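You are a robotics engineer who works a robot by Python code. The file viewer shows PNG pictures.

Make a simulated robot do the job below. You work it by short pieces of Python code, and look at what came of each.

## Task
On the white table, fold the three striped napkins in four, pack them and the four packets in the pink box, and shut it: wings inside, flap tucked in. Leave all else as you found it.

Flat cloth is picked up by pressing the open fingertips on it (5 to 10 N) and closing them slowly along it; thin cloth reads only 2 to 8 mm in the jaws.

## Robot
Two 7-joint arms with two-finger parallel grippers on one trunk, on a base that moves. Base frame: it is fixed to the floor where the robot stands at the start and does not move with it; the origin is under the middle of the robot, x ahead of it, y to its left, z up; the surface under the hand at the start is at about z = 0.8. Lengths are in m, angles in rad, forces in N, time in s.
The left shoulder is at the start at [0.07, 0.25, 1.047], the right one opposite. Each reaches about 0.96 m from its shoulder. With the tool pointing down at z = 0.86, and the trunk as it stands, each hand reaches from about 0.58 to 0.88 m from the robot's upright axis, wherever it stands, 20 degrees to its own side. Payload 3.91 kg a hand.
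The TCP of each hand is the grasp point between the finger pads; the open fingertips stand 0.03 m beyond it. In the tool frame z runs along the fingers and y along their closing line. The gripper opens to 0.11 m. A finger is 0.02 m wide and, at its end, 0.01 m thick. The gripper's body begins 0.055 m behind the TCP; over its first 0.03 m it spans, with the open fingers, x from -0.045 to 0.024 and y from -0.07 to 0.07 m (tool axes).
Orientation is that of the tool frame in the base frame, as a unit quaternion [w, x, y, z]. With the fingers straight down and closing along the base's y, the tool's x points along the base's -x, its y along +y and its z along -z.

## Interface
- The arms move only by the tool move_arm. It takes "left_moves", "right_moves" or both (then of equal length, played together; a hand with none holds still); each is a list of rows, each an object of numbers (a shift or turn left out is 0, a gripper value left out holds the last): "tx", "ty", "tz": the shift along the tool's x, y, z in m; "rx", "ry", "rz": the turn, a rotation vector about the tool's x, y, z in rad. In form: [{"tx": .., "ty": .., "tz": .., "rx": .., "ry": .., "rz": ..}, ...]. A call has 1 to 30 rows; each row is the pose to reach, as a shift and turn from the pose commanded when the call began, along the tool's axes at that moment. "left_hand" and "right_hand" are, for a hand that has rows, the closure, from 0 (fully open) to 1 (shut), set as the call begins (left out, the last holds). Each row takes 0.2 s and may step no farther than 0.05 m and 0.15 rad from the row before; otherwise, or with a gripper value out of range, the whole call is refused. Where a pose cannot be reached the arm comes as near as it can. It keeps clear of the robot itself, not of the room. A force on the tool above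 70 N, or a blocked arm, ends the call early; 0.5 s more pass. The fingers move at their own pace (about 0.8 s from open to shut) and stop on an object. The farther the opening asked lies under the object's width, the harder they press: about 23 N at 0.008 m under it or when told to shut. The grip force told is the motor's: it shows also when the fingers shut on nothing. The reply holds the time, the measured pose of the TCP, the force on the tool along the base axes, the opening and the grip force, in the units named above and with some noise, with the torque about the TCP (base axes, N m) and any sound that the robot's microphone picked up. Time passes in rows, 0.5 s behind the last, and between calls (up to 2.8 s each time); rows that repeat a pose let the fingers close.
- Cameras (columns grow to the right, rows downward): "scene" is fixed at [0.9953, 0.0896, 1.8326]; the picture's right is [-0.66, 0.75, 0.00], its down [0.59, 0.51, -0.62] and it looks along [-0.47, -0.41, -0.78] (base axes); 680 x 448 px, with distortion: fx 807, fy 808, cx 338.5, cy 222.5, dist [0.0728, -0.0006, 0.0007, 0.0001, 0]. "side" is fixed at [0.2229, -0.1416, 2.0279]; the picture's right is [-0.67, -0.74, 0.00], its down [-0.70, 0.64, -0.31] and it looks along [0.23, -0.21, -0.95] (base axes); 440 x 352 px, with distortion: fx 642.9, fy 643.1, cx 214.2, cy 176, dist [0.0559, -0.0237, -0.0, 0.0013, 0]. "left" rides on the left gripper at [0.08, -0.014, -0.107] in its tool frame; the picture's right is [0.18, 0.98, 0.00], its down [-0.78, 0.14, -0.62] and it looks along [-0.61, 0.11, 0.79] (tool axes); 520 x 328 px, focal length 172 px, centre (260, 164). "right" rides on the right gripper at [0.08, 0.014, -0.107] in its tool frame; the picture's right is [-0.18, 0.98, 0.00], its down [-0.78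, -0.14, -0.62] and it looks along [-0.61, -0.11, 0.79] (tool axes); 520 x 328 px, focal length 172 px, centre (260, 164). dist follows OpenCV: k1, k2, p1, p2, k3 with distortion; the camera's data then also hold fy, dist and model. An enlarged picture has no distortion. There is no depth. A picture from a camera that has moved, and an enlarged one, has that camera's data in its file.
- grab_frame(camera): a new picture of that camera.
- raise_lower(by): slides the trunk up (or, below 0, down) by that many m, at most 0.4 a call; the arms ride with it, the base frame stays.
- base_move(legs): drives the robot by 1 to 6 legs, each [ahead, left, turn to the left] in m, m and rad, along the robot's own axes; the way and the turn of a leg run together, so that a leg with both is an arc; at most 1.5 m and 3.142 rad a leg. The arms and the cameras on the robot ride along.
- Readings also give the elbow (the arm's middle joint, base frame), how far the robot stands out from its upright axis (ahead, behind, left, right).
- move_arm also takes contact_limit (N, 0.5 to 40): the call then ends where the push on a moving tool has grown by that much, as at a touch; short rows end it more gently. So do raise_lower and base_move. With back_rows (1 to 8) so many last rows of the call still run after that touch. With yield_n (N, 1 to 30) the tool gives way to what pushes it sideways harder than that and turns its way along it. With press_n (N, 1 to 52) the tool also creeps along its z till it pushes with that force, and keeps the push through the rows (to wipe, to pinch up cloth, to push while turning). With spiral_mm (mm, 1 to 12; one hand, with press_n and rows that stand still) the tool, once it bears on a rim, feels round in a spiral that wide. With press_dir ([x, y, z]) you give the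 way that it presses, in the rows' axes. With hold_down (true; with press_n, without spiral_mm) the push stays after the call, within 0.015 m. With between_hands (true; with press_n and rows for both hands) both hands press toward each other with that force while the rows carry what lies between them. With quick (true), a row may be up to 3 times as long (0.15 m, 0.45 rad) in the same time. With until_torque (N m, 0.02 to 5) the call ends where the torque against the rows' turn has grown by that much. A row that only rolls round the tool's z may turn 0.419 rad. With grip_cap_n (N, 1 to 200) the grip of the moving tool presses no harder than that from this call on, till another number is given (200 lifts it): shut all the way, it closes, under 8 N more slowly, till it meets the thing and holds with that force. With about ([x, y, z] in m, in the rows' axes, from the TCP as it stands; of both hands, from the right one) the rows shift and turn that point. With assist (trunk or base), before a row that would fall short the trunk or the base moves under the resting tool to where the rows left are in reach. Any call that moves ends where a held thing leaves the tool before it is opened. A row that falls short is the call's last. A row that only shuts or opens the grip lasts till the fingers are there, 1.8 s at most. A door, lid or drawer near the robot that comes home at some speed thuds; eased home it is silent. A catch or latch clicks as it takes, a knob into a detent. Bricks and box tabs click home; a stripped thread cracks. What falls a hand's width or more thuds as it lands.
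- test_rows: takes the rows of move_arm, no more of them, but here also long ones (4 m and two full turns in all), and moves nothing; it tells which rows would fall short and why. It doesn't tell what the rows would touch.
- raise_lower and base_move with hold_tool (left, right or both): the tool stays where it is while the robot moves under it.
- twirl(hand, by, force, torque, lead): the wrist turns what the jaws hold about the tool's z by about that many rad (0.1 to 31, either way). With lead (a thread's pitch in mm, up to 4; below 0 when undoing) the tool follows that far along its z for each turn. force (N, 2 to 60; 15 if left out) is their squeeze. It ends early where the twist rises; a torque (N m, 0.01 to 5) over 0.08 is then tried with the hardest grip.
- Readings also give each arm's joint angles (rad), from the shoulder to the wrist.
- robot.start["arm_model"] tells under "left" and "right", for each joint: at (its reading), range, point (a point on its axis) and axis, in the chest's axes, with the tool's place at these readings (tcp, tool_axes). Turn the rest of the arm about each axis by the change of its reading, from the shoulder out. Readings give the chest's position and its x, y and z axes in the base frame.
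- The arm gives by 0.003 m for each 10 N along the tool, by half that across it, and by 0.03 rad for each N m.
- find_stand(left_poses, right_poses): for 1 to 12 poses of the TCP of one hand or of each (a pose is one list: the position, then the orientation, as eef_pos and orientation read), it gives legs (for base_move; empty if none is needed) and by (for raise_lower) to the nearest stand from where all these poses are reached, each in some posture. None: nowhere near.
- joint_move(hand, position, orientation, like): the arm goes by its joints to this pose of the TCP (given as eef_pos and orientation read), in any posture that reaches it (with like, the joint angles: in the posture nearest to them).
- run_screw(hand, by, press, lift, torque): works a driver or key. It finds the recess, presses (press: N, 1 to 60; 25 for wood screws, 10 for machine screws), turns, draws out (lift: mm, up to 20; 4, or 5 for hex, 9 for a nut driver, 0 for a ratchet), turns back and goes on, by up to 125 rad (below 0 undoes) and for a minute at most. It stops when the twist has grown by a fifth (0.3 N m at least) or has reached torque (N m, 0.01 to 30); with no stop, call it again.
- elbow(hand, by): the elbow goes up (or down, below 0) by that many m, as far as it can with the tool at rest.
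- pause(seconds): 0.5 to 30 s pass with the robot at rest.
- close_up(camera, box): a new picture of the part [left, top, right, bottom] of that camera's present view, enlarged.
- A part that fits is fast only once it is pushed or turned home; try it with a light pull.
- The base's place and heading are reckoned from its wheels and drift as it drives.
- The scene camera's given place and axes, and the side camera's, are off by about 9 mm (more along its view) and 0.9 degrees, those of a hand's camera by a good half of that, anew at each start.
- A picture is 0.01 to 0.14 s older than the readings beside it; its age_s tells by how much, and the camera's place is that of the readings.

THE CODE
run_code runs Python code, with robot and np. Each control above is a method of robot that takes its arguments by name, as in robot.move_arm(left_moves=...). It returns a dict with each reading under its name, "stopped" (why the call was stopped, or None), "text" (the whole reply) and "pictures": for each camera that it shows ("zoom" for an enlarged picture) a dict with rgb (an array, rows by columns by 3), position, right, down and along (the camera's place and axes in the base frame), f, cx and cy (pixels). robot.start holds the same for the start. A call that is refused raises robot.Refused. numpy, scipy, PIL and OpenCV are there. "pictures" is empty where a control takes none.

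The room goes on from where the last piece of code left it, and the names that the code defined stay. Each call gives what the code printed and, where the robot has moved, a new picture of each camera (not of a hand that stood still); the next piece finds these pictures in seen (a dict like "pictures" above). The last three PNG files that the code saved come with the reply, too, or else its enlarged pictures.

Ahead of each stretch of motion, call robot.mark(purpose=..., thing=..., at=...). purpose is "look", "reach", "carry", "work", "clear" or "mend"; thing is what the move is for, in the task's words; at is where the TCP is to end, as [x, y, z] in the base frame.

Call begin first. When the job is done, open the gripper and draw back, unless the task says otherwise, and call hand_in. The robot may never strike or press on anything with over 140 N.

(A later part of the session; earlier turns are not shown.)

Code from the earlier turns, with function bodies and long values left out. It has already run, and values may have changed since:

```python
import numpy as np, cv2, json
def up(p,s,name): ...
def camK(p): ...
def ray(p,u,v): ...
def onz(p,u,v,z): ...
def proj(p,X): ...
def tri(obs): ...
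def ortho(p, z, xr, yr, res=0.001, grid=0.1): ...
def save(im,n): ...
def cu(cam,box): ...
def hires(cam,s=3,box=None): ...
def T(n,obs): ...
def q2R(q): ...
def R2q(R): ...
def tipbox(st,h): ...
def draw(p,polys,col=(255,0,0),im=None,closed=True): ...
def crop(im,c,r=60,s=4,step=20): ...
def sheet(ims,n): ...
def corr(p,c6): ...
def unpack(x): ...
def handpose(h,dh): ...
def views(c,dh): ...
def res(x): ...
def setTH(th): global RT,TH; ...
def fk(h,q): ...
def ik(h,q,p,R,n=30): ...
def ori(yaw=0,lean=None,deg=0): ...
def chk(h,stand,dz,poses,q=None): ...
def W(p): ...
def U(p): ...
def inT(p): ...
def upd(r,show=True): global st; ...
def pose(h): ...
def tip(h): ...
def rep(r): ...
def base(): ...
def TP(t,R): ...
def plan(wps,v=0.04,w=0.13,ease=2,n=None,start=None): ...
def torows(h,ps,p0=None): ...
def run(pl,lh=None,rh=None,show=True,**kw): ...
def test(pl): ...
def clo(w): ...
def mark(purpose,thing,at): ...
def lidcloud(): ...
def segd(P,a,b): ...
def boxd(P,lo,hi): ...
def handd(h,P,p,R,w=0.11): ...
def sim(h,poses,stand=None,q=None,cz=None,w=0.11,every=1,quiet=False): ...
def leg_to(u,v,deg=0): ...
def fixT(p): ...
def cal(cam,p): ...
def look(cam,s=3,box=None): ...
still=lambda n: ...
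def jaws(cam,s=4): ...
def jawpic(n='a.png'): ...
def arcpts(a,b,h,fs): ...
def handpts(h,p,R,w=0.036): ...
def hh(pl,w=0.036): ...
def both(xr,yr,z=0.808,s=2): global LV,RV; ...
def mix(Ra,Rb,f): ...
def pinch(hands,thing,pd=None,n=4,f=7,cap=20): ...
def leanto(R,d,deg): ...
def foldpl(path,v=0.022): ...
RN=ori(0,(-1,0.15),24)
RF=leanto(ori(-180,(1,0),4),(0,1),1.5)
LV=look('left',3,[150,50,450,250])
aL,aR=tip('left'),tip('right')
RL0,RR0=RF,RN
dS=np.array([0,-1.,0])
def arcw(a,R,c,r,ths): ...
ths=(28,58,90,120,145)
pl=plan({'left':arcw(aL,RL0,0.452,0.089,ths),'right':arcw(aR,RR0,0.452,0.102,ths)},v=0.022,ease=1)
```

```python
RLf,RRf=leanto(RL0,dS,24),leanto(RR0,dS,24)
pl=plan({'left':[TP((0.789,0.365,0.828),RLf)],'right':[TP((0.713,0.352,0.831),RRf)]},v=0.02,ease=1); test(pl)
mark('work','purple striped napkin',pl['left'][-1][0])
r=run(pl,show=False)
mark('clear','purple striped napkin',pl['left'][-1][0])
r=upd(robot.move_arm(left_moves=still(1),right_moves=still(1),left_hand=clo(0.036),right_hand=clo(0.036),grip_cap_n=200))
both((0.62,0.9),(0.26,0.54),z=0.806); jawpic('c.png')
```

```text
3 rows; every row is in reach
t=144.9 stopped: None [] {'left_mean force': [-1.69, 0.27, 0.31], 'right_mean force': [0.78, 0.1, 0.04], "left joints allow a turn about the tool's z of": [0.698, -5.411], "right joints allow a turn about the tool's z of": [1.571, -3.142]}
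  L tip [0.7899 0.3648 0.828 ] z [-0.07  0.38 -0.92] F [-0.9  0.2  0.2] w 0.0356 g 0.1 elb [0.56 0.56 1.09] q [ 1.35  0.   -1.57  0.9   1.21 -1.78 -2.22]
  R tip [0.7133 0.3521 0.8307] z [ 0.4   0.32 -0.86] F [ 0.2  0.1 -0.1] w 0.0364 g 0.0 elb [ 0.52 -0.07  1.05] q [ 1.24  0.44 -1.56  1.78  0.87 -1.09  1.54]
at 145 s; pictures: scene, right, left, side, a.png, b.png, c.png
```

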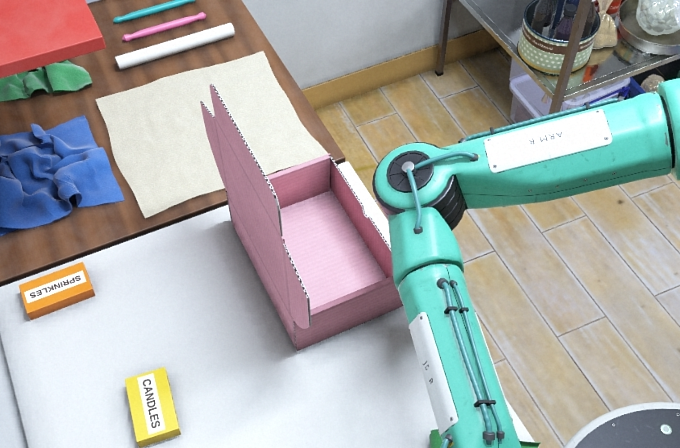

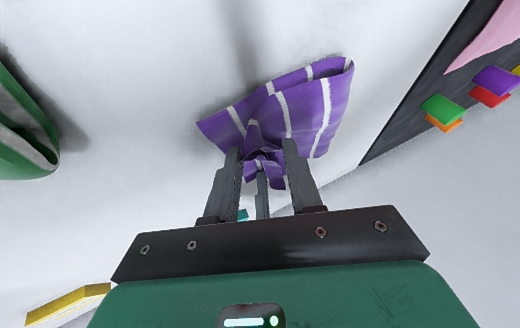

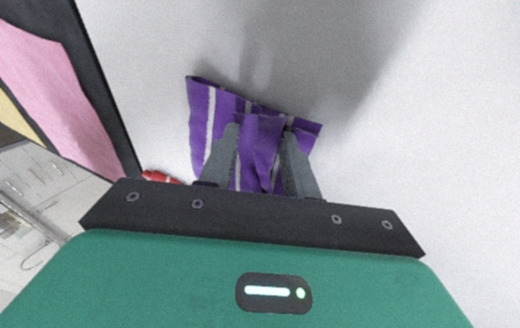

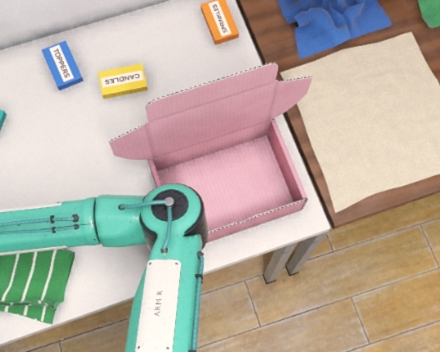

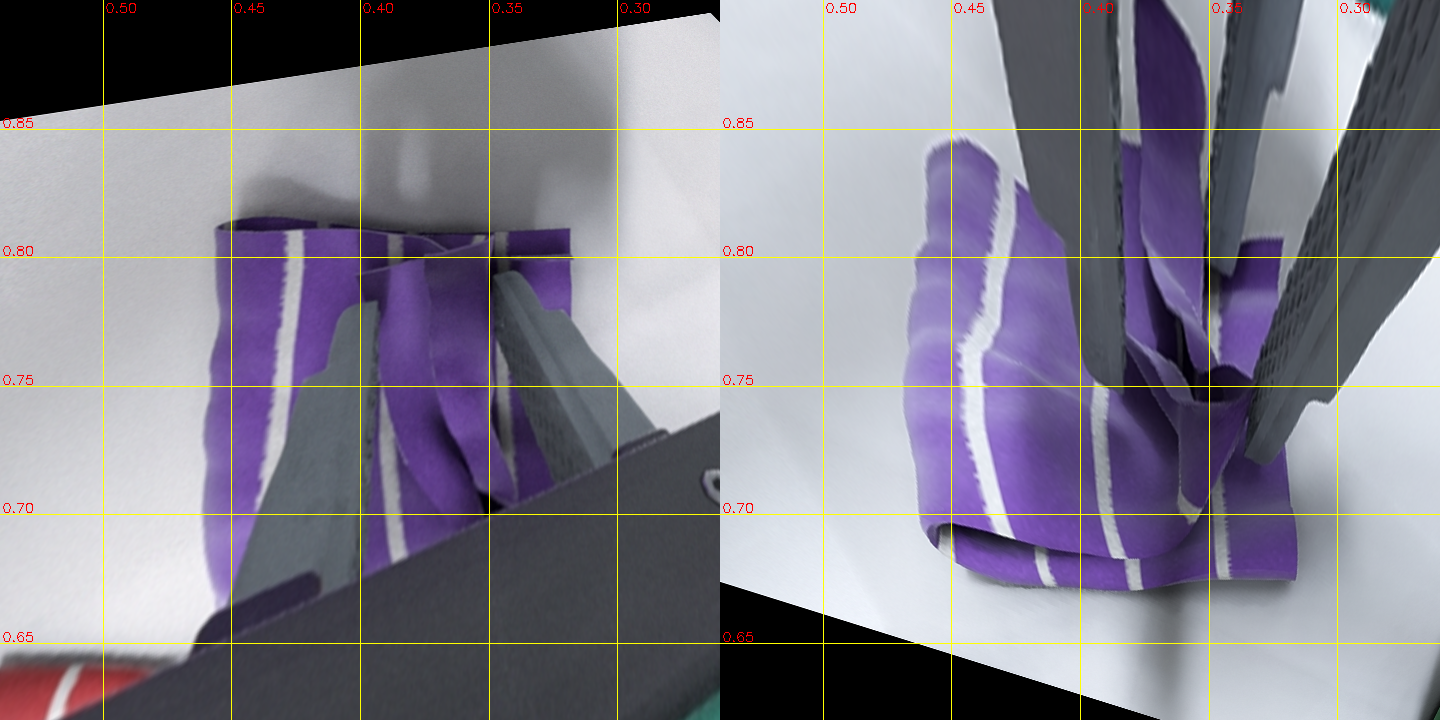

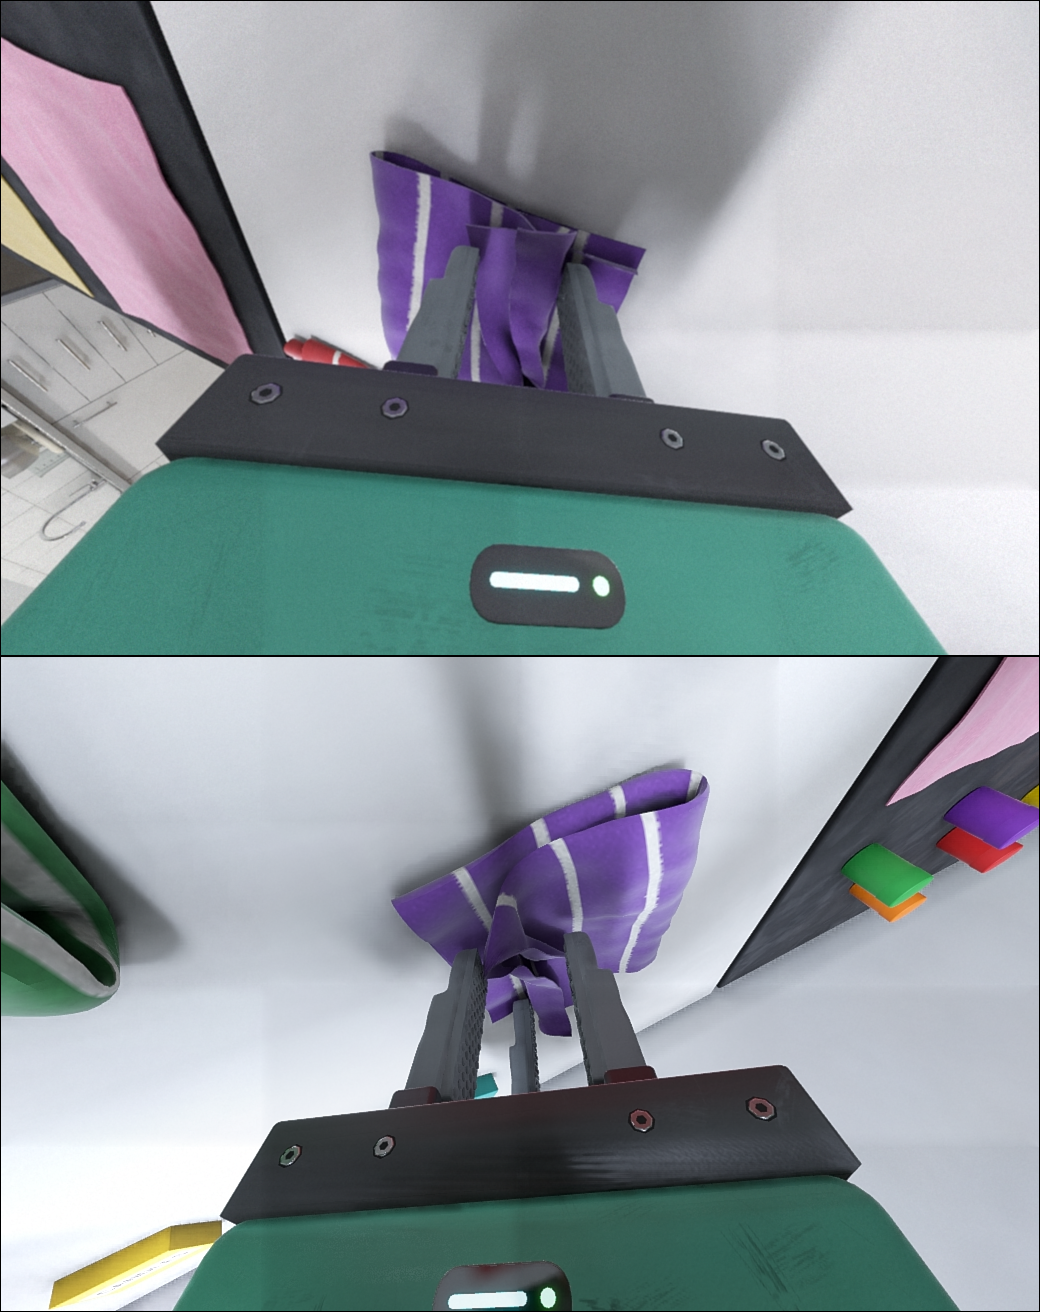

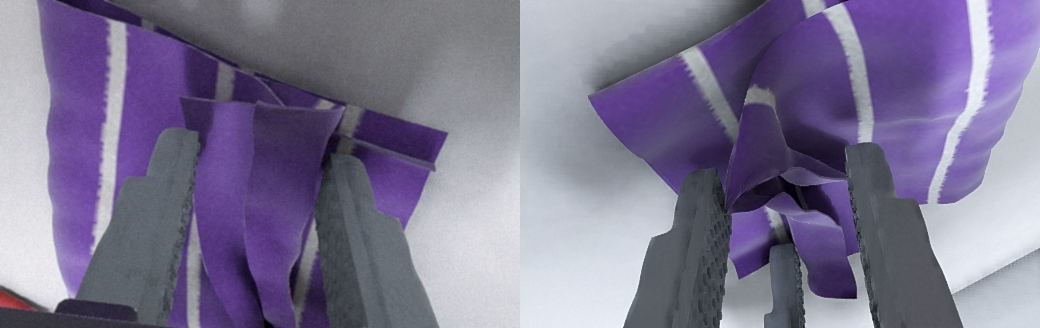

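```python
RHo=ori(0,(-1,0),31); RSw=ori(-180,(1,0.3),6)
pl=plan({'right':[TP((0.708,0.345,0.868),mix(RRf,RHo,.4)),TP((0.705,0.41,0.868),RHo),TP((0.712,0.425,0.84),RHo),TP((0.712,0.425,0.812),RHo)],
         'left':[TP((0.787,0.368,0.832),mix(RLf,RSw,.4)),TP((0.784,0.37,0.828),RSw),TP((0.782,0.372,0.82),RSw),TP((0.782,0.372,0.8135),RSw)]},v=0.03,ease=1)
print(hh(pl,0.05)); test(pl)
mark('reach','purple striped napkin',pl['right'][-1][0])
p1={h:pl[h][:3] for h in pl};p2={h:pl[h][3:] for h in pl}
print([np.round(p+.03*R[:,2],3) for p,R in pl['right']])
```

```text
[0.031 0.038 0.044 0.047 0.05  0.042 0.038 0.037]
8 rows; every row is in reach
[array([0.712, 0.349, 0.843]), array([0.708, 0.346, 0.867]), array([0.706, 0.358, 0.868]), array([0.705, 0.383, 0.868]), array([0.705, 0.407, 0.868]), array([0.71 , 0.423, 0.851]), array([0.712, 0.425, 0.825]), array([0.712, 0.425, 0.812])]
at 145 s; pictures: scene, side
```

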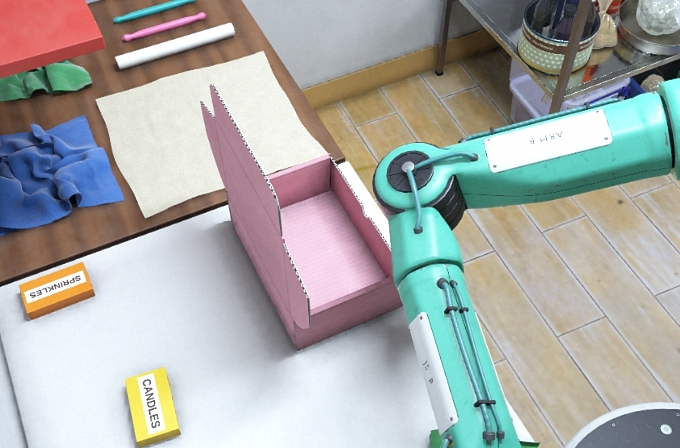

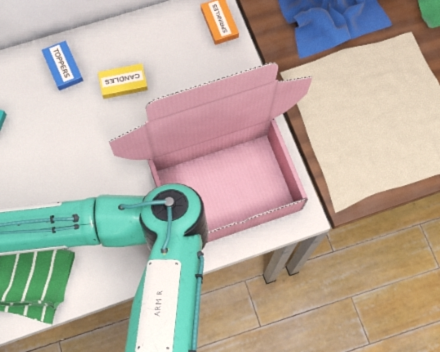

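```python
r=run(pl,lh=clo(0.09),show=False)
mark('work','purple striped napkin',TP((0.782,0.255,0.8135),RSw)[0])
r=upd(robot.move_arm(right_moves=still(4),press_n=4,hold_down=True,press_dir=[float(x) for x in RHo.T@[0,0,-1]]))
jawpic('c.png')
pl=plan({'left':[TP((0.782,0.32,0.8125),RSw),TP((0.782,0.258,0.812),RSw),TP((0.785,0.25,0.85),RSw)]},v=0.018,ease=1); test(pl); sim('left',pl['left'],every=20)
r=run(pl)
both((0.62,0.9),(0.26,0.54),z=0.806)
```

```text
t=148.3 stopped: None [] {'left_mean force': [-0.14, 0.23, 0.15], 'right_mean force': [0.5, -0.01, -0.04], 'right_still pressing with': 4, "right joints allow a turn about the tool's z of": [2.094, -5.061]}
  L tip [0.7816 0.3727 0.8136] z [-0.1  -0.02 -0.99] F [-0.2  0.3  0.3] w 0.0904 g 0.0 elb [0.55 0.65 1.06] q [ 1.26  0.22 -1.4   1.11  1.35 -1.57 -2.27]
  R tip [0.7124 0.4254 0.8069] z [ 0.52  0.   -0.85] F [0.6 0.2 1.8] w 0.0364 g 0.1 elb [0.55 0.06 1.07] q [ 1.3   0.09 -1.72  1.57  0.74 -1.4   1.61]
10 rows; every row is in reach
l [0.782 0.364 0.813] err 0.000 arm 0.345 hand 0.314 [ 1.25  0.21 -1.41  1.11  1.35 -1.56 -2.26] elb [0.56 0.64 1.06]
l [0.785 0.25  0.85 ] err 0.000 arm 0.243 hand 0.203 [ 1.32 -0.06 -1.4   0.86  1.36 -1.59 -2.23] elb [0.56 0.54 1.08]
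t=150.6 stopped: None [] {'right_still pressing with': 4, "left joints allow a turn about the tool's z of": [0.698, -2.793]}
  L tip [0.7847 0.2499 0.8502] z [-0.1  -0.03 -0.99] F [-0.2  0.4 -0.1] w 0.0904 g 0.1 elb [0.56 0.54 1.09] q [ 1.35 -0.06 -1.44  0.86  1.41 -1.56 -2.24]
  R tip [0.712  0.4251 0.8067] z [ 0.52  0.   -0.85] F [0.9 0.6 3.9] w 0.0364 g 0.0 elb [0.55 0.06 1.06] q [ 1.3   0.09 -1.72  1.57  0.73 -1.4   1.62]
at 151 s; pictures: scene, right, left, side, c.png, a.png, b.png
```

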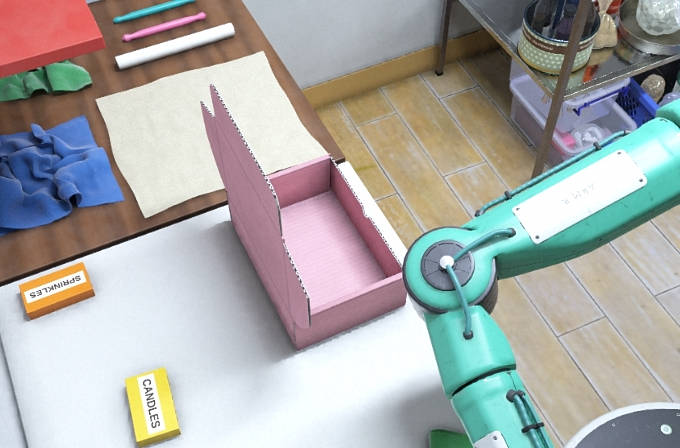

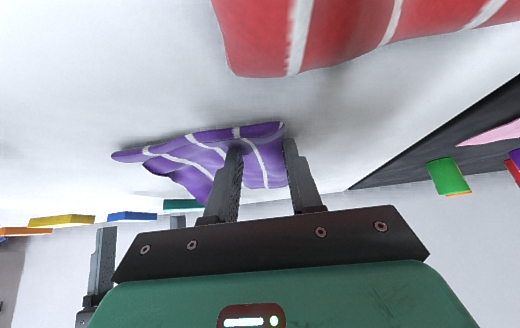

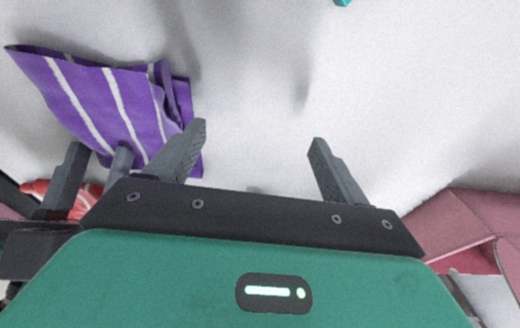

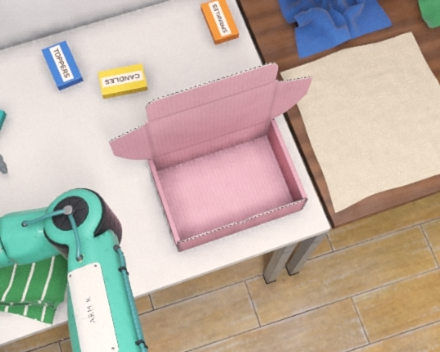

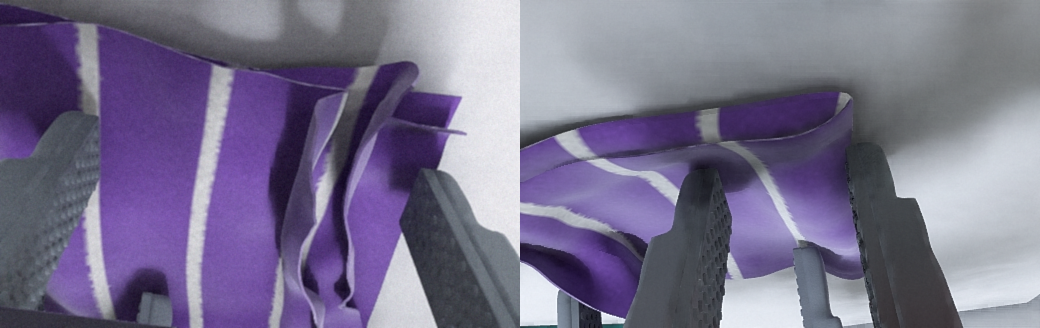

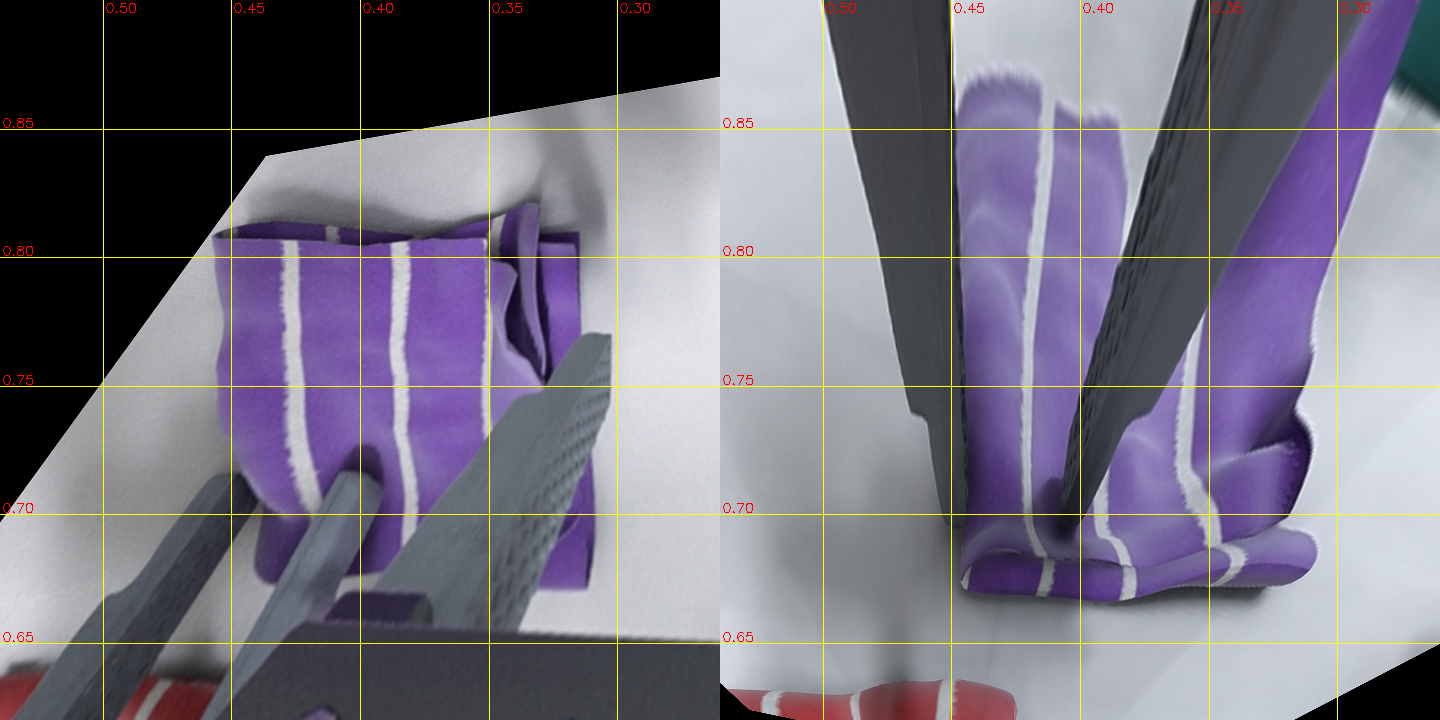

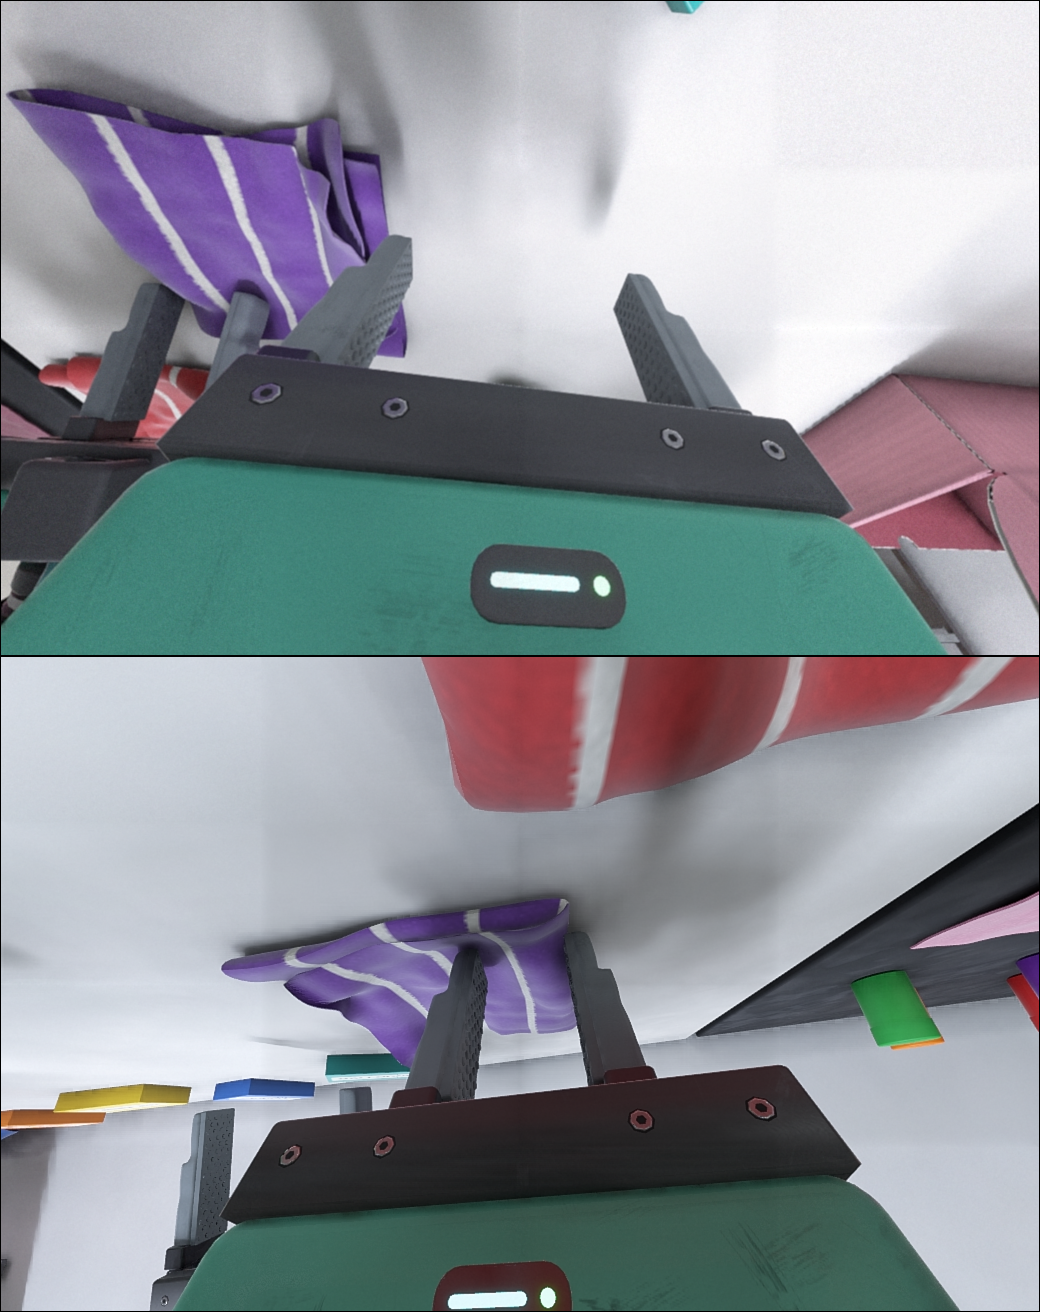

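```python
RLp=ori(-90)
pl=plan({'right':[TP((0.70,0.42,0.875),RHo),TP((0.56,0.20,0.96),ori(0,(-1,0),12)),TP((0.42,-0.09,0.98),ori(0))],
         'left':[TP((0.785,0.26,0.88),RSw),TP((0.76,0.38,0.92),ori(-140)),TP((0.618,0.495,0.88),RLp)]},w=0.14,v=0.045)
print(hh(pl,0.06)); test(pl); sim('right',pl['right'],every=5);sim('left',pl['left'],every=5)
```

```text
[0.087 0.084 0.085 0.078 0.076 0.084 0.099 0.126 0.155 0.192 0.231 0.272 0.313 0.356 0.4   0.445 0.475 0.491]
18 rows; right hand would fall short: row 3 (row 3: the arm would meet the other arm; short by 0.033 m and 0.017 rad; another posture of the arm reaches the last pose; with assist the robot looks for a place from which the rows are in reach)
r [0.71  0.425 0.821] err 0.000 arm 0.104 hand 0.365 [ 1.31  0.1  -1.71  1.59  0.75 -1.41  1.62] elb [0.56 0.06 1.07]
r [0.631 0.325 0.935] err 0.000 arm 0.092 hand 0.270 [ 1.43  0.37 -1.53  2.    1.09 -1.63  1.6 ] elb [ 0.55 -0.05  1.13]
r [0.528 0.141 0.967] err 0.000 arm 0.198 hand 0.160 [ 1.44  0.91 -1.41  2.39  1.4  -1.65  1.45] elb [ 0.43 -0.22  1.15]
r [ 0.437 -0.051  0.98 ] err 0.000 arm 0.236 hand 0.127 [ 1.43  1.62 -1.35  2.48  1.62 -1.6   0.86] elb [ 0.17 -0.32  1.18]
r [ 0.42 -0.09  0.98] err 0.000 arm 0.245 hand 0.138 [ 1.43  1.74 -1.36  2.45  1.64 -1.6   0.71] elb [ 0.13 -0.32  1.19]
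l [0.785 0.251 0.856] err 0.000 arm 0.246 hand 0.204 [ 1.35 -0.05 -1.44  0.87  1.41 -1.57 -2.23] elb [0.57 0.54 1.09]
l [0.777 0.318 0.91 ] err 0.000 arm 0.313 hand 0.267 [ 1.4   0.16 -1.41  1.17  1.41 -1.64 -1.76] elb [0.57 0.62 1.11]
l [0.744 0.407 0.918] err 0.000 arm 0.387 hand 0.360 [ 1.37  0.4  -1.38  1.49  1.38 -1.67 -1.19] elb [0.55 0.72 1.11]
l [0.643 0.482 0.89 ] err 0.000 arm 0.454 hand 0.442 [ 1.25  0.68 -1.35  1.9   1.34 -1.67 -0.49] elb [0.49 0.82 1.08]
l [0.618 0.495 0.88 ] err 0.000 arm 0.469 hand 0.459 [ 1.22  0.73 -1.35  1.98  1.32 -1.66 -0.36] elb [0.47 0.83 1.07]
at 151 s; pictures: scene, side
```

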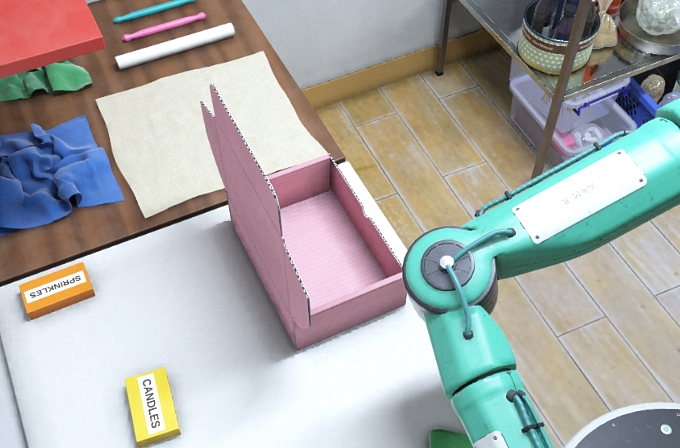

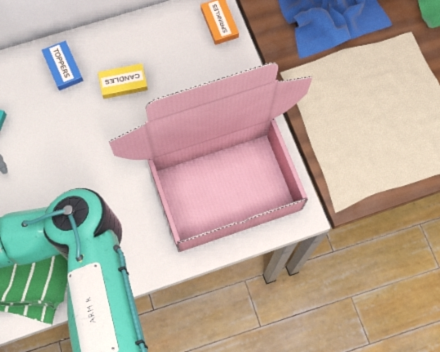

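```python
pl=plan({'right':[TP((0.695,0.418,0.85),RHo),TP((0.62,0.33,0.90),ori(0,(-1,0),22)),TP((0.54,0.16,0.96),ori(0,(-1,0),8)),TP((0.42,-0.10,0.98),ori(0))],
         'left':[TP((0.79,0.262,0.925),RSw),TP((0.79,0.31,0.96),ori(-165)),TP((0.75,0.41,0.94),ori(-135)),TP((0.618,0.495,0.88),RLp)]},w=0.14,v=0.045)
test(pl)
```

```text
18 rows; every row is in reach
at 151 s; pictures: scene, side
```

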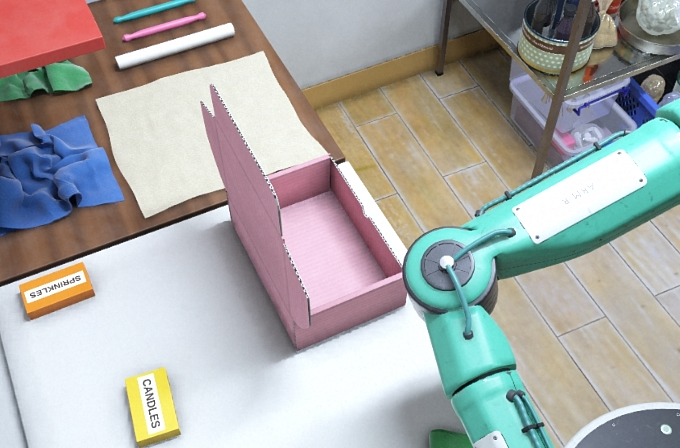

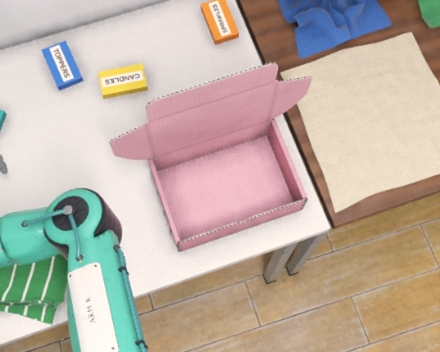

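```python
mark('reach','red striped napkin',pl['left'][-1][0])
r=run(pl,lh=clo(0.04))
def one(h,xr,yr,z=0.808,s=3,n='a.png'):
    p=look(h,s); res=max(xr[1]-xr[0],yr[1]-yr[0])/760
    o=ortho(p,z,xr,yr,res,0.05); im=cv2.resize(p['rgb'],None,fx=o.shape[0]/p['rgb'].shape[0],fy=o.shape[0]/p['rgb'].shape[0],interpolation=cv2.INTER_AREA)
    save(np.hstack([o,im[:o.shape[0]]]),n); return p
LV=one('left',(0.44,0.86),(0.25,0.62),z=0.815)
```

```text
t=155.3 stopped: None [] {"left joints allow a turn about the tool's z of": [2.618, -3.491], "right joints allow a turn about the tool's z of": [2.269, -3.665]}
  L tip [0.6183 0.4943 0.8809] z [ 0.    0.01 -1.  ] F [-0.1 -0.1  0.3] w 0.0396 g 0.0 elb [0.46 0.83 1.07] q [ 1.2   0.72 -1.32  1.97  1.31 -1.68 -0.37]
  R tip [ 0.421  -0.1     0.9791] z [-0.  0. -1.] F [-0.3  0.1 -0.6] w 0.0364 g 0.0 elb [ 0.12 -0.32  1.19] q [ 1.44  1.75 -1.37  2.42  1.64 -1.6   0.68]
at 155 s; pictures: scene, right, left, side, a.png
```

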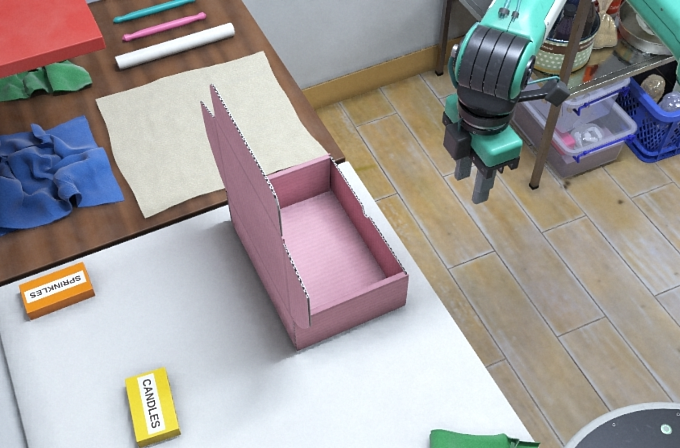

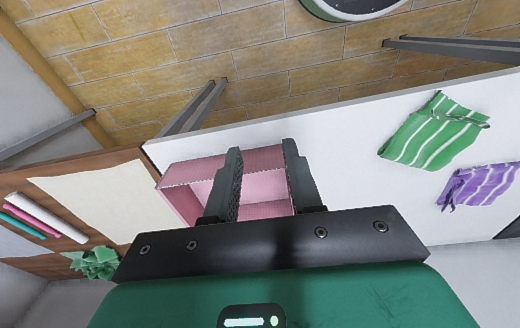

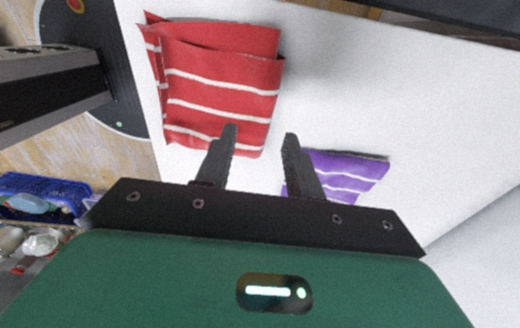

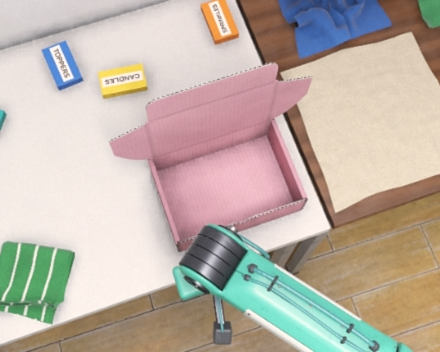

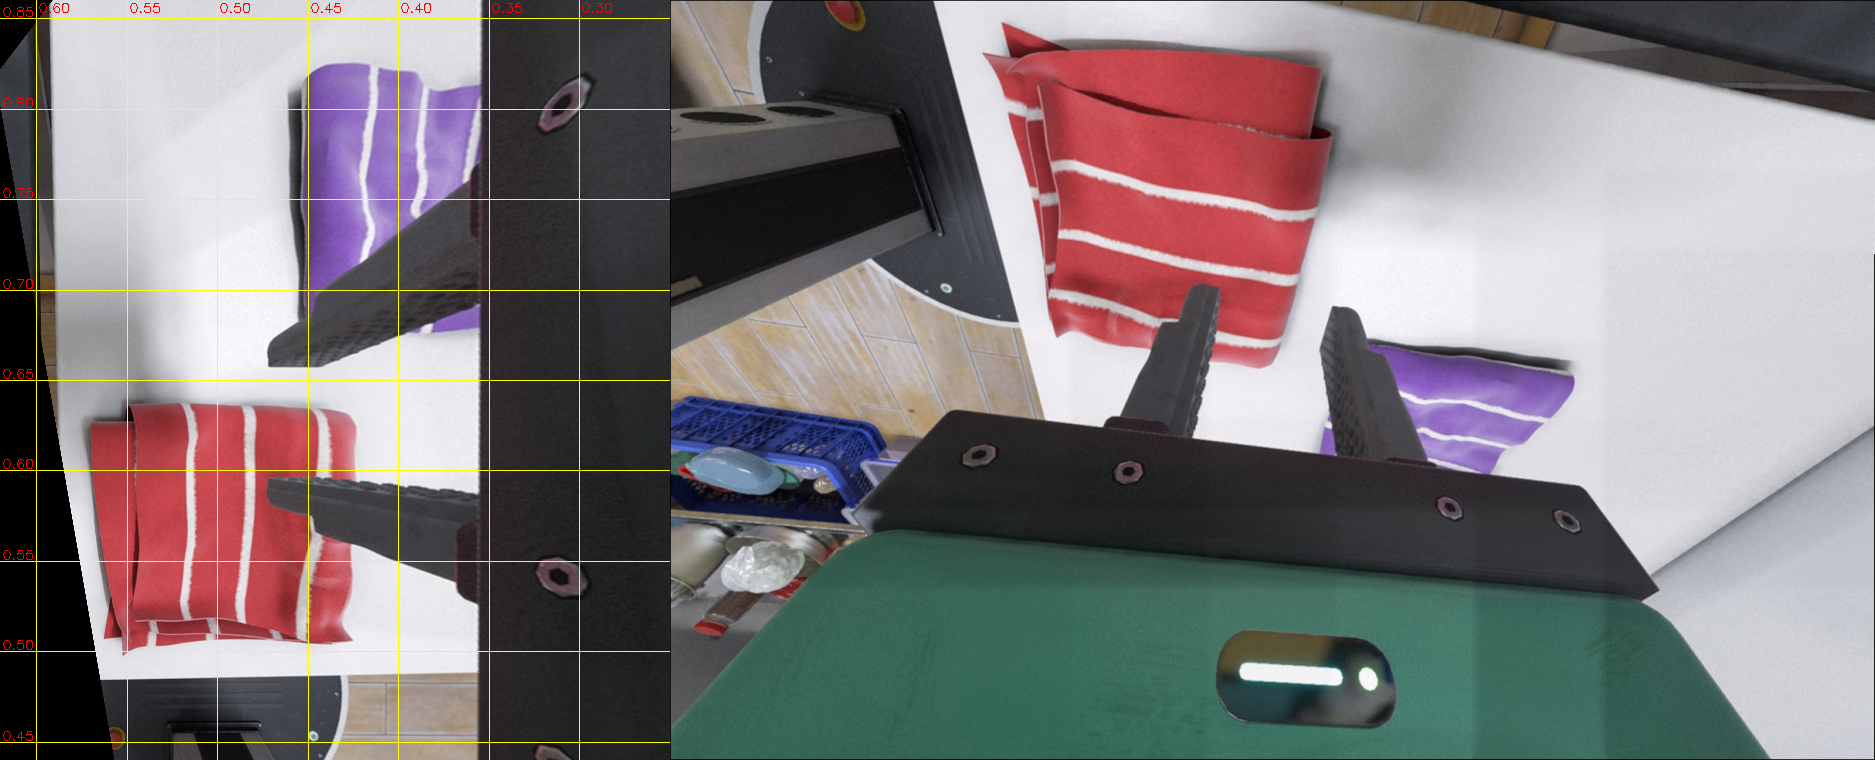

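```python
Rp=leanto(RLp,(1,0),2.5)
pl=plan({'left':[TP((0.622,0.493,0.84),Rp),TP((0.622,0.493,0.81),Rp)]},v=0.03,ease=1)
mark('reach','red striped napkin',pl['left'][-1][0])
r=run(pl,show=False)
r=pinch(['left'],'red striped napkin',f=8)
save(look('left',3,[120,40,400,230])['rgb'],'c.png')
mark('carry','red striped napkin',(0.57,0.45,0.99))
pl=plan({'left':[TP((0.615,0.493,0.85),Rp),TP((0.585,0.49,0.91),Rp),TP((0.565,0.47,0.96),RLp)]},v=0.025)
r=run(pl)
LV=look('left',2);RV=look('right',3,[300,0,520,200]); save(LV['rgb'],'a.png');save(RV['rgb'],'b.png')
```

```text
t=157.6 stopped: None [] {'left_mean force': [-0.49, 0.62, 3.92], 'right_mean force': [-0.15, 0.01, -0.66], "left joints allow a turn about the tool's z of": [2.618, -3.665]}
  L tip [0.621  0.4926 0.8038] z [-0.04 -0.   -1.  ] F [-2.3  0.1  9.8] w 0.0392 g 0.1 elb [0.46 0.82 1.04] q [ 1.1   0.7  -1.38  1.87  1.23 -1.58 -0.43]
  R tip [ 0.4207 -0.1003  0.979 ] z [-0.  0. -1.] F [-0.1 -0.  -0.6] w 0.0364 g 0.0 elb [ 0.12 -0.32  1.19] q [ 1.44  1.75 -1.37  2.42  1.64 -1.6   0.68]
t=159.7 stopped: None [] {'left_mean force': [-0.35, 1.62, 8.37], 'right_mean force': [-0.15, -0.07, -0.7], "left joints allow a turn about the tool's z of": [2.618, -3.665]}
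  L tip [0.6215 0.4926 0.8048] z [-0.05 -0.   -1.  ] F [-0.7  1.4  7.1] w 0.0072 g 18.9 elb [0.46 0.82 1.03] q [ 1.1   0.7  -1.37  1.87  1.24 -1.58 -0.44]
  R tip [ 0.4207 -0.0998  0.9794] z [-0.  0. -1.] F [-0.1  0.1 -0.7] w 0.0364 g 0.0 elb [ 0.12 -0.32  1.19] q [ 1.44  1.75 -1.37  2.42  1.65 -1.6   0.68]
t=162.1 stopped: None [] {"left joints allow a turn about the tool's z of": [2.793, -3.142]}
  L tip [0.5641 0.4707 0.957 ] z [ 0. -0. -1.] F [-0.   0.1 -0.1] w 0.0028 g 23.2 elb [0.48 0.83 1.11] q [ 1.34  0.71 -1.3   2.14  1.48 -1.76 -0.17]
  R tip [ 0.4211 -0.0998  0.9794] z [-0.  0. -1.] F [-0.4 -0.2 -0.8] w 0.0364 g 0.0 elb [ 0.12 -0.32  1.19] q [ 1.44  1.75 -1.37  2.43  1.65 -1.61  0.68]
at 164 s; pictures: scene, left, side, c.png, a.png, b.png
```

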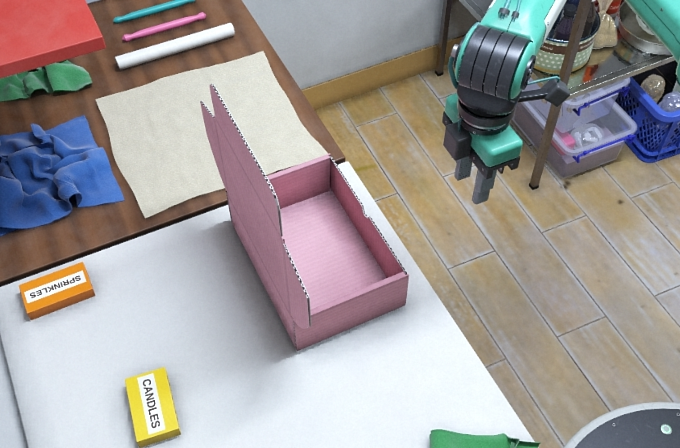

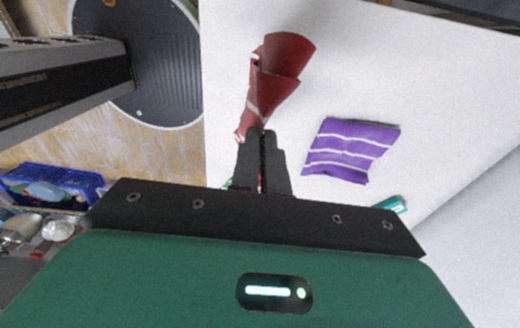

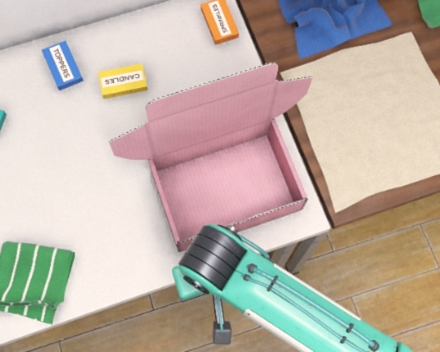

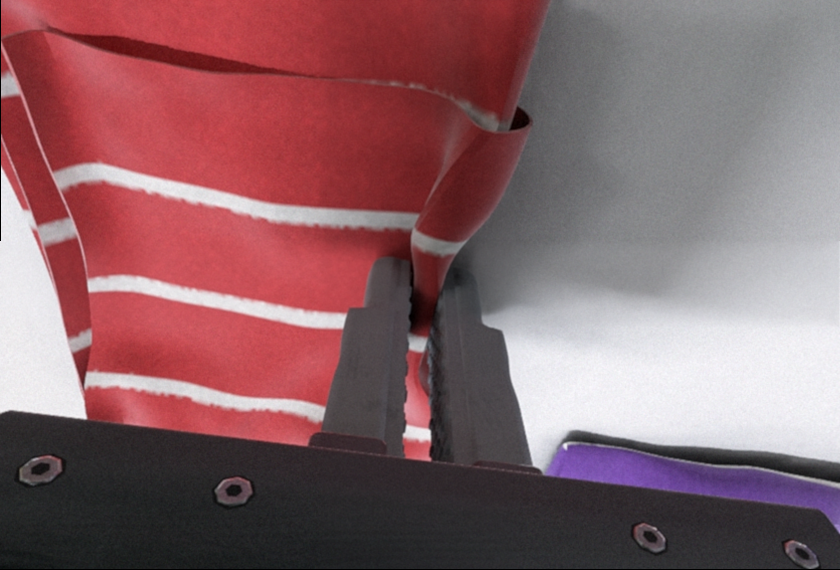

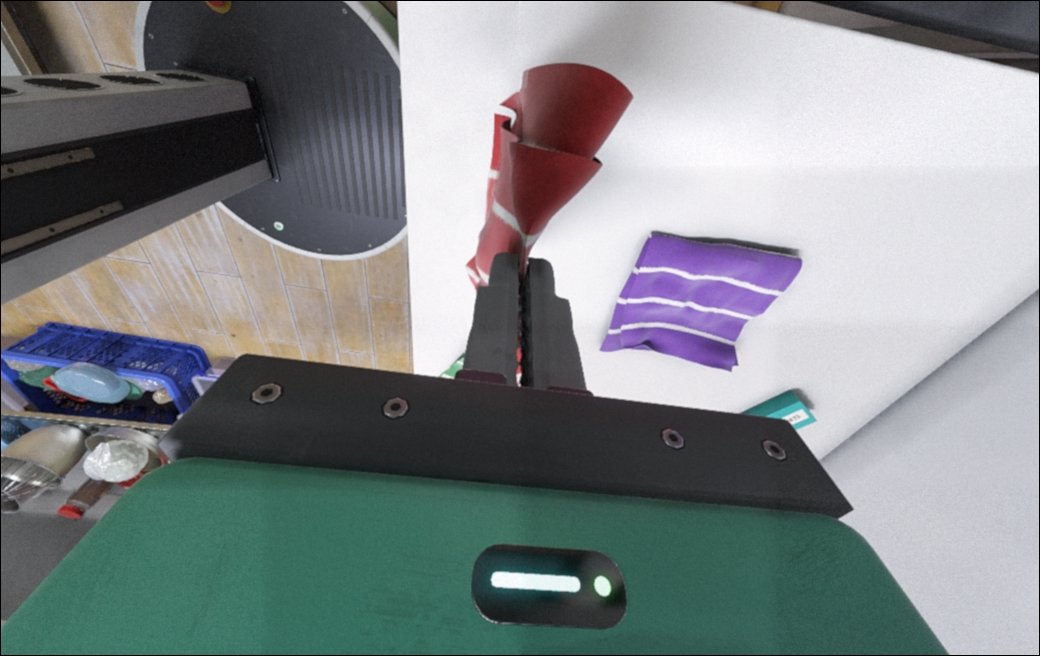

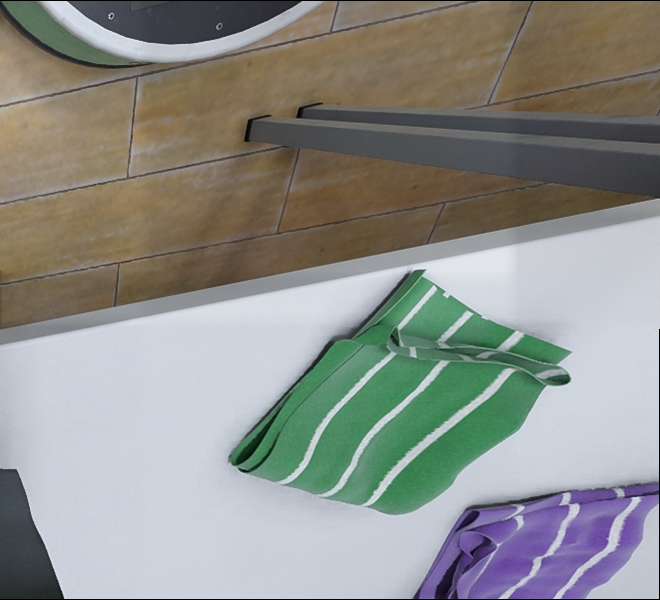

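```python
pl=plan({'left':[TP((0.535,0.36,1.025),ori(0))]},v=0.035,w=0.13); test(pl)
mark('carry','red striped napkin',(0.60,0.06,1.055))
r=run(pl,show=False)
r=upd(robot.base_move(legs=[leg_to(0.165,0.03,0)])); print(base())
SV=look('scene',2.5,[200,150,680,448]);DV=look('side',3);LV=look('left',3);RV=look('right',2)
save(SV['rgb'],'a.png');save(DV['rgb'],'b.png');save(LV['rgb'],'c.png')
```

```text
15 rows; every row is in reach
t=169.6 stopped: None [] {}
  L tip [0.5991 0.0623 1.0243] z [-0.  0. -1.] F [ 0.1 -0.5  0. ] w 0.0028 g 22.3 elb [0.6  0.43 1.18] q [ 1.57  0.43 -1.37  2.08  1.66 -1.74  1.66]
  R tip [ 0.4893 -0.3979  0.9783] z [-0.    0.01 -1.  ] F [-0.2 -0.5 -0.7] w 0.0364 g 0.1 elb [ 0.19 -0.62  1.19] q [ 1.45  1.74 -1.36  2.43  1.65 -1.61  0.69]
(np.float64(0.16176788880389367), np.float64(0.04047468532219972), np.float64(0.3692375489240613))
at 171 s; pictures: scene, right, left, side, a.png, b.png, c.png
```

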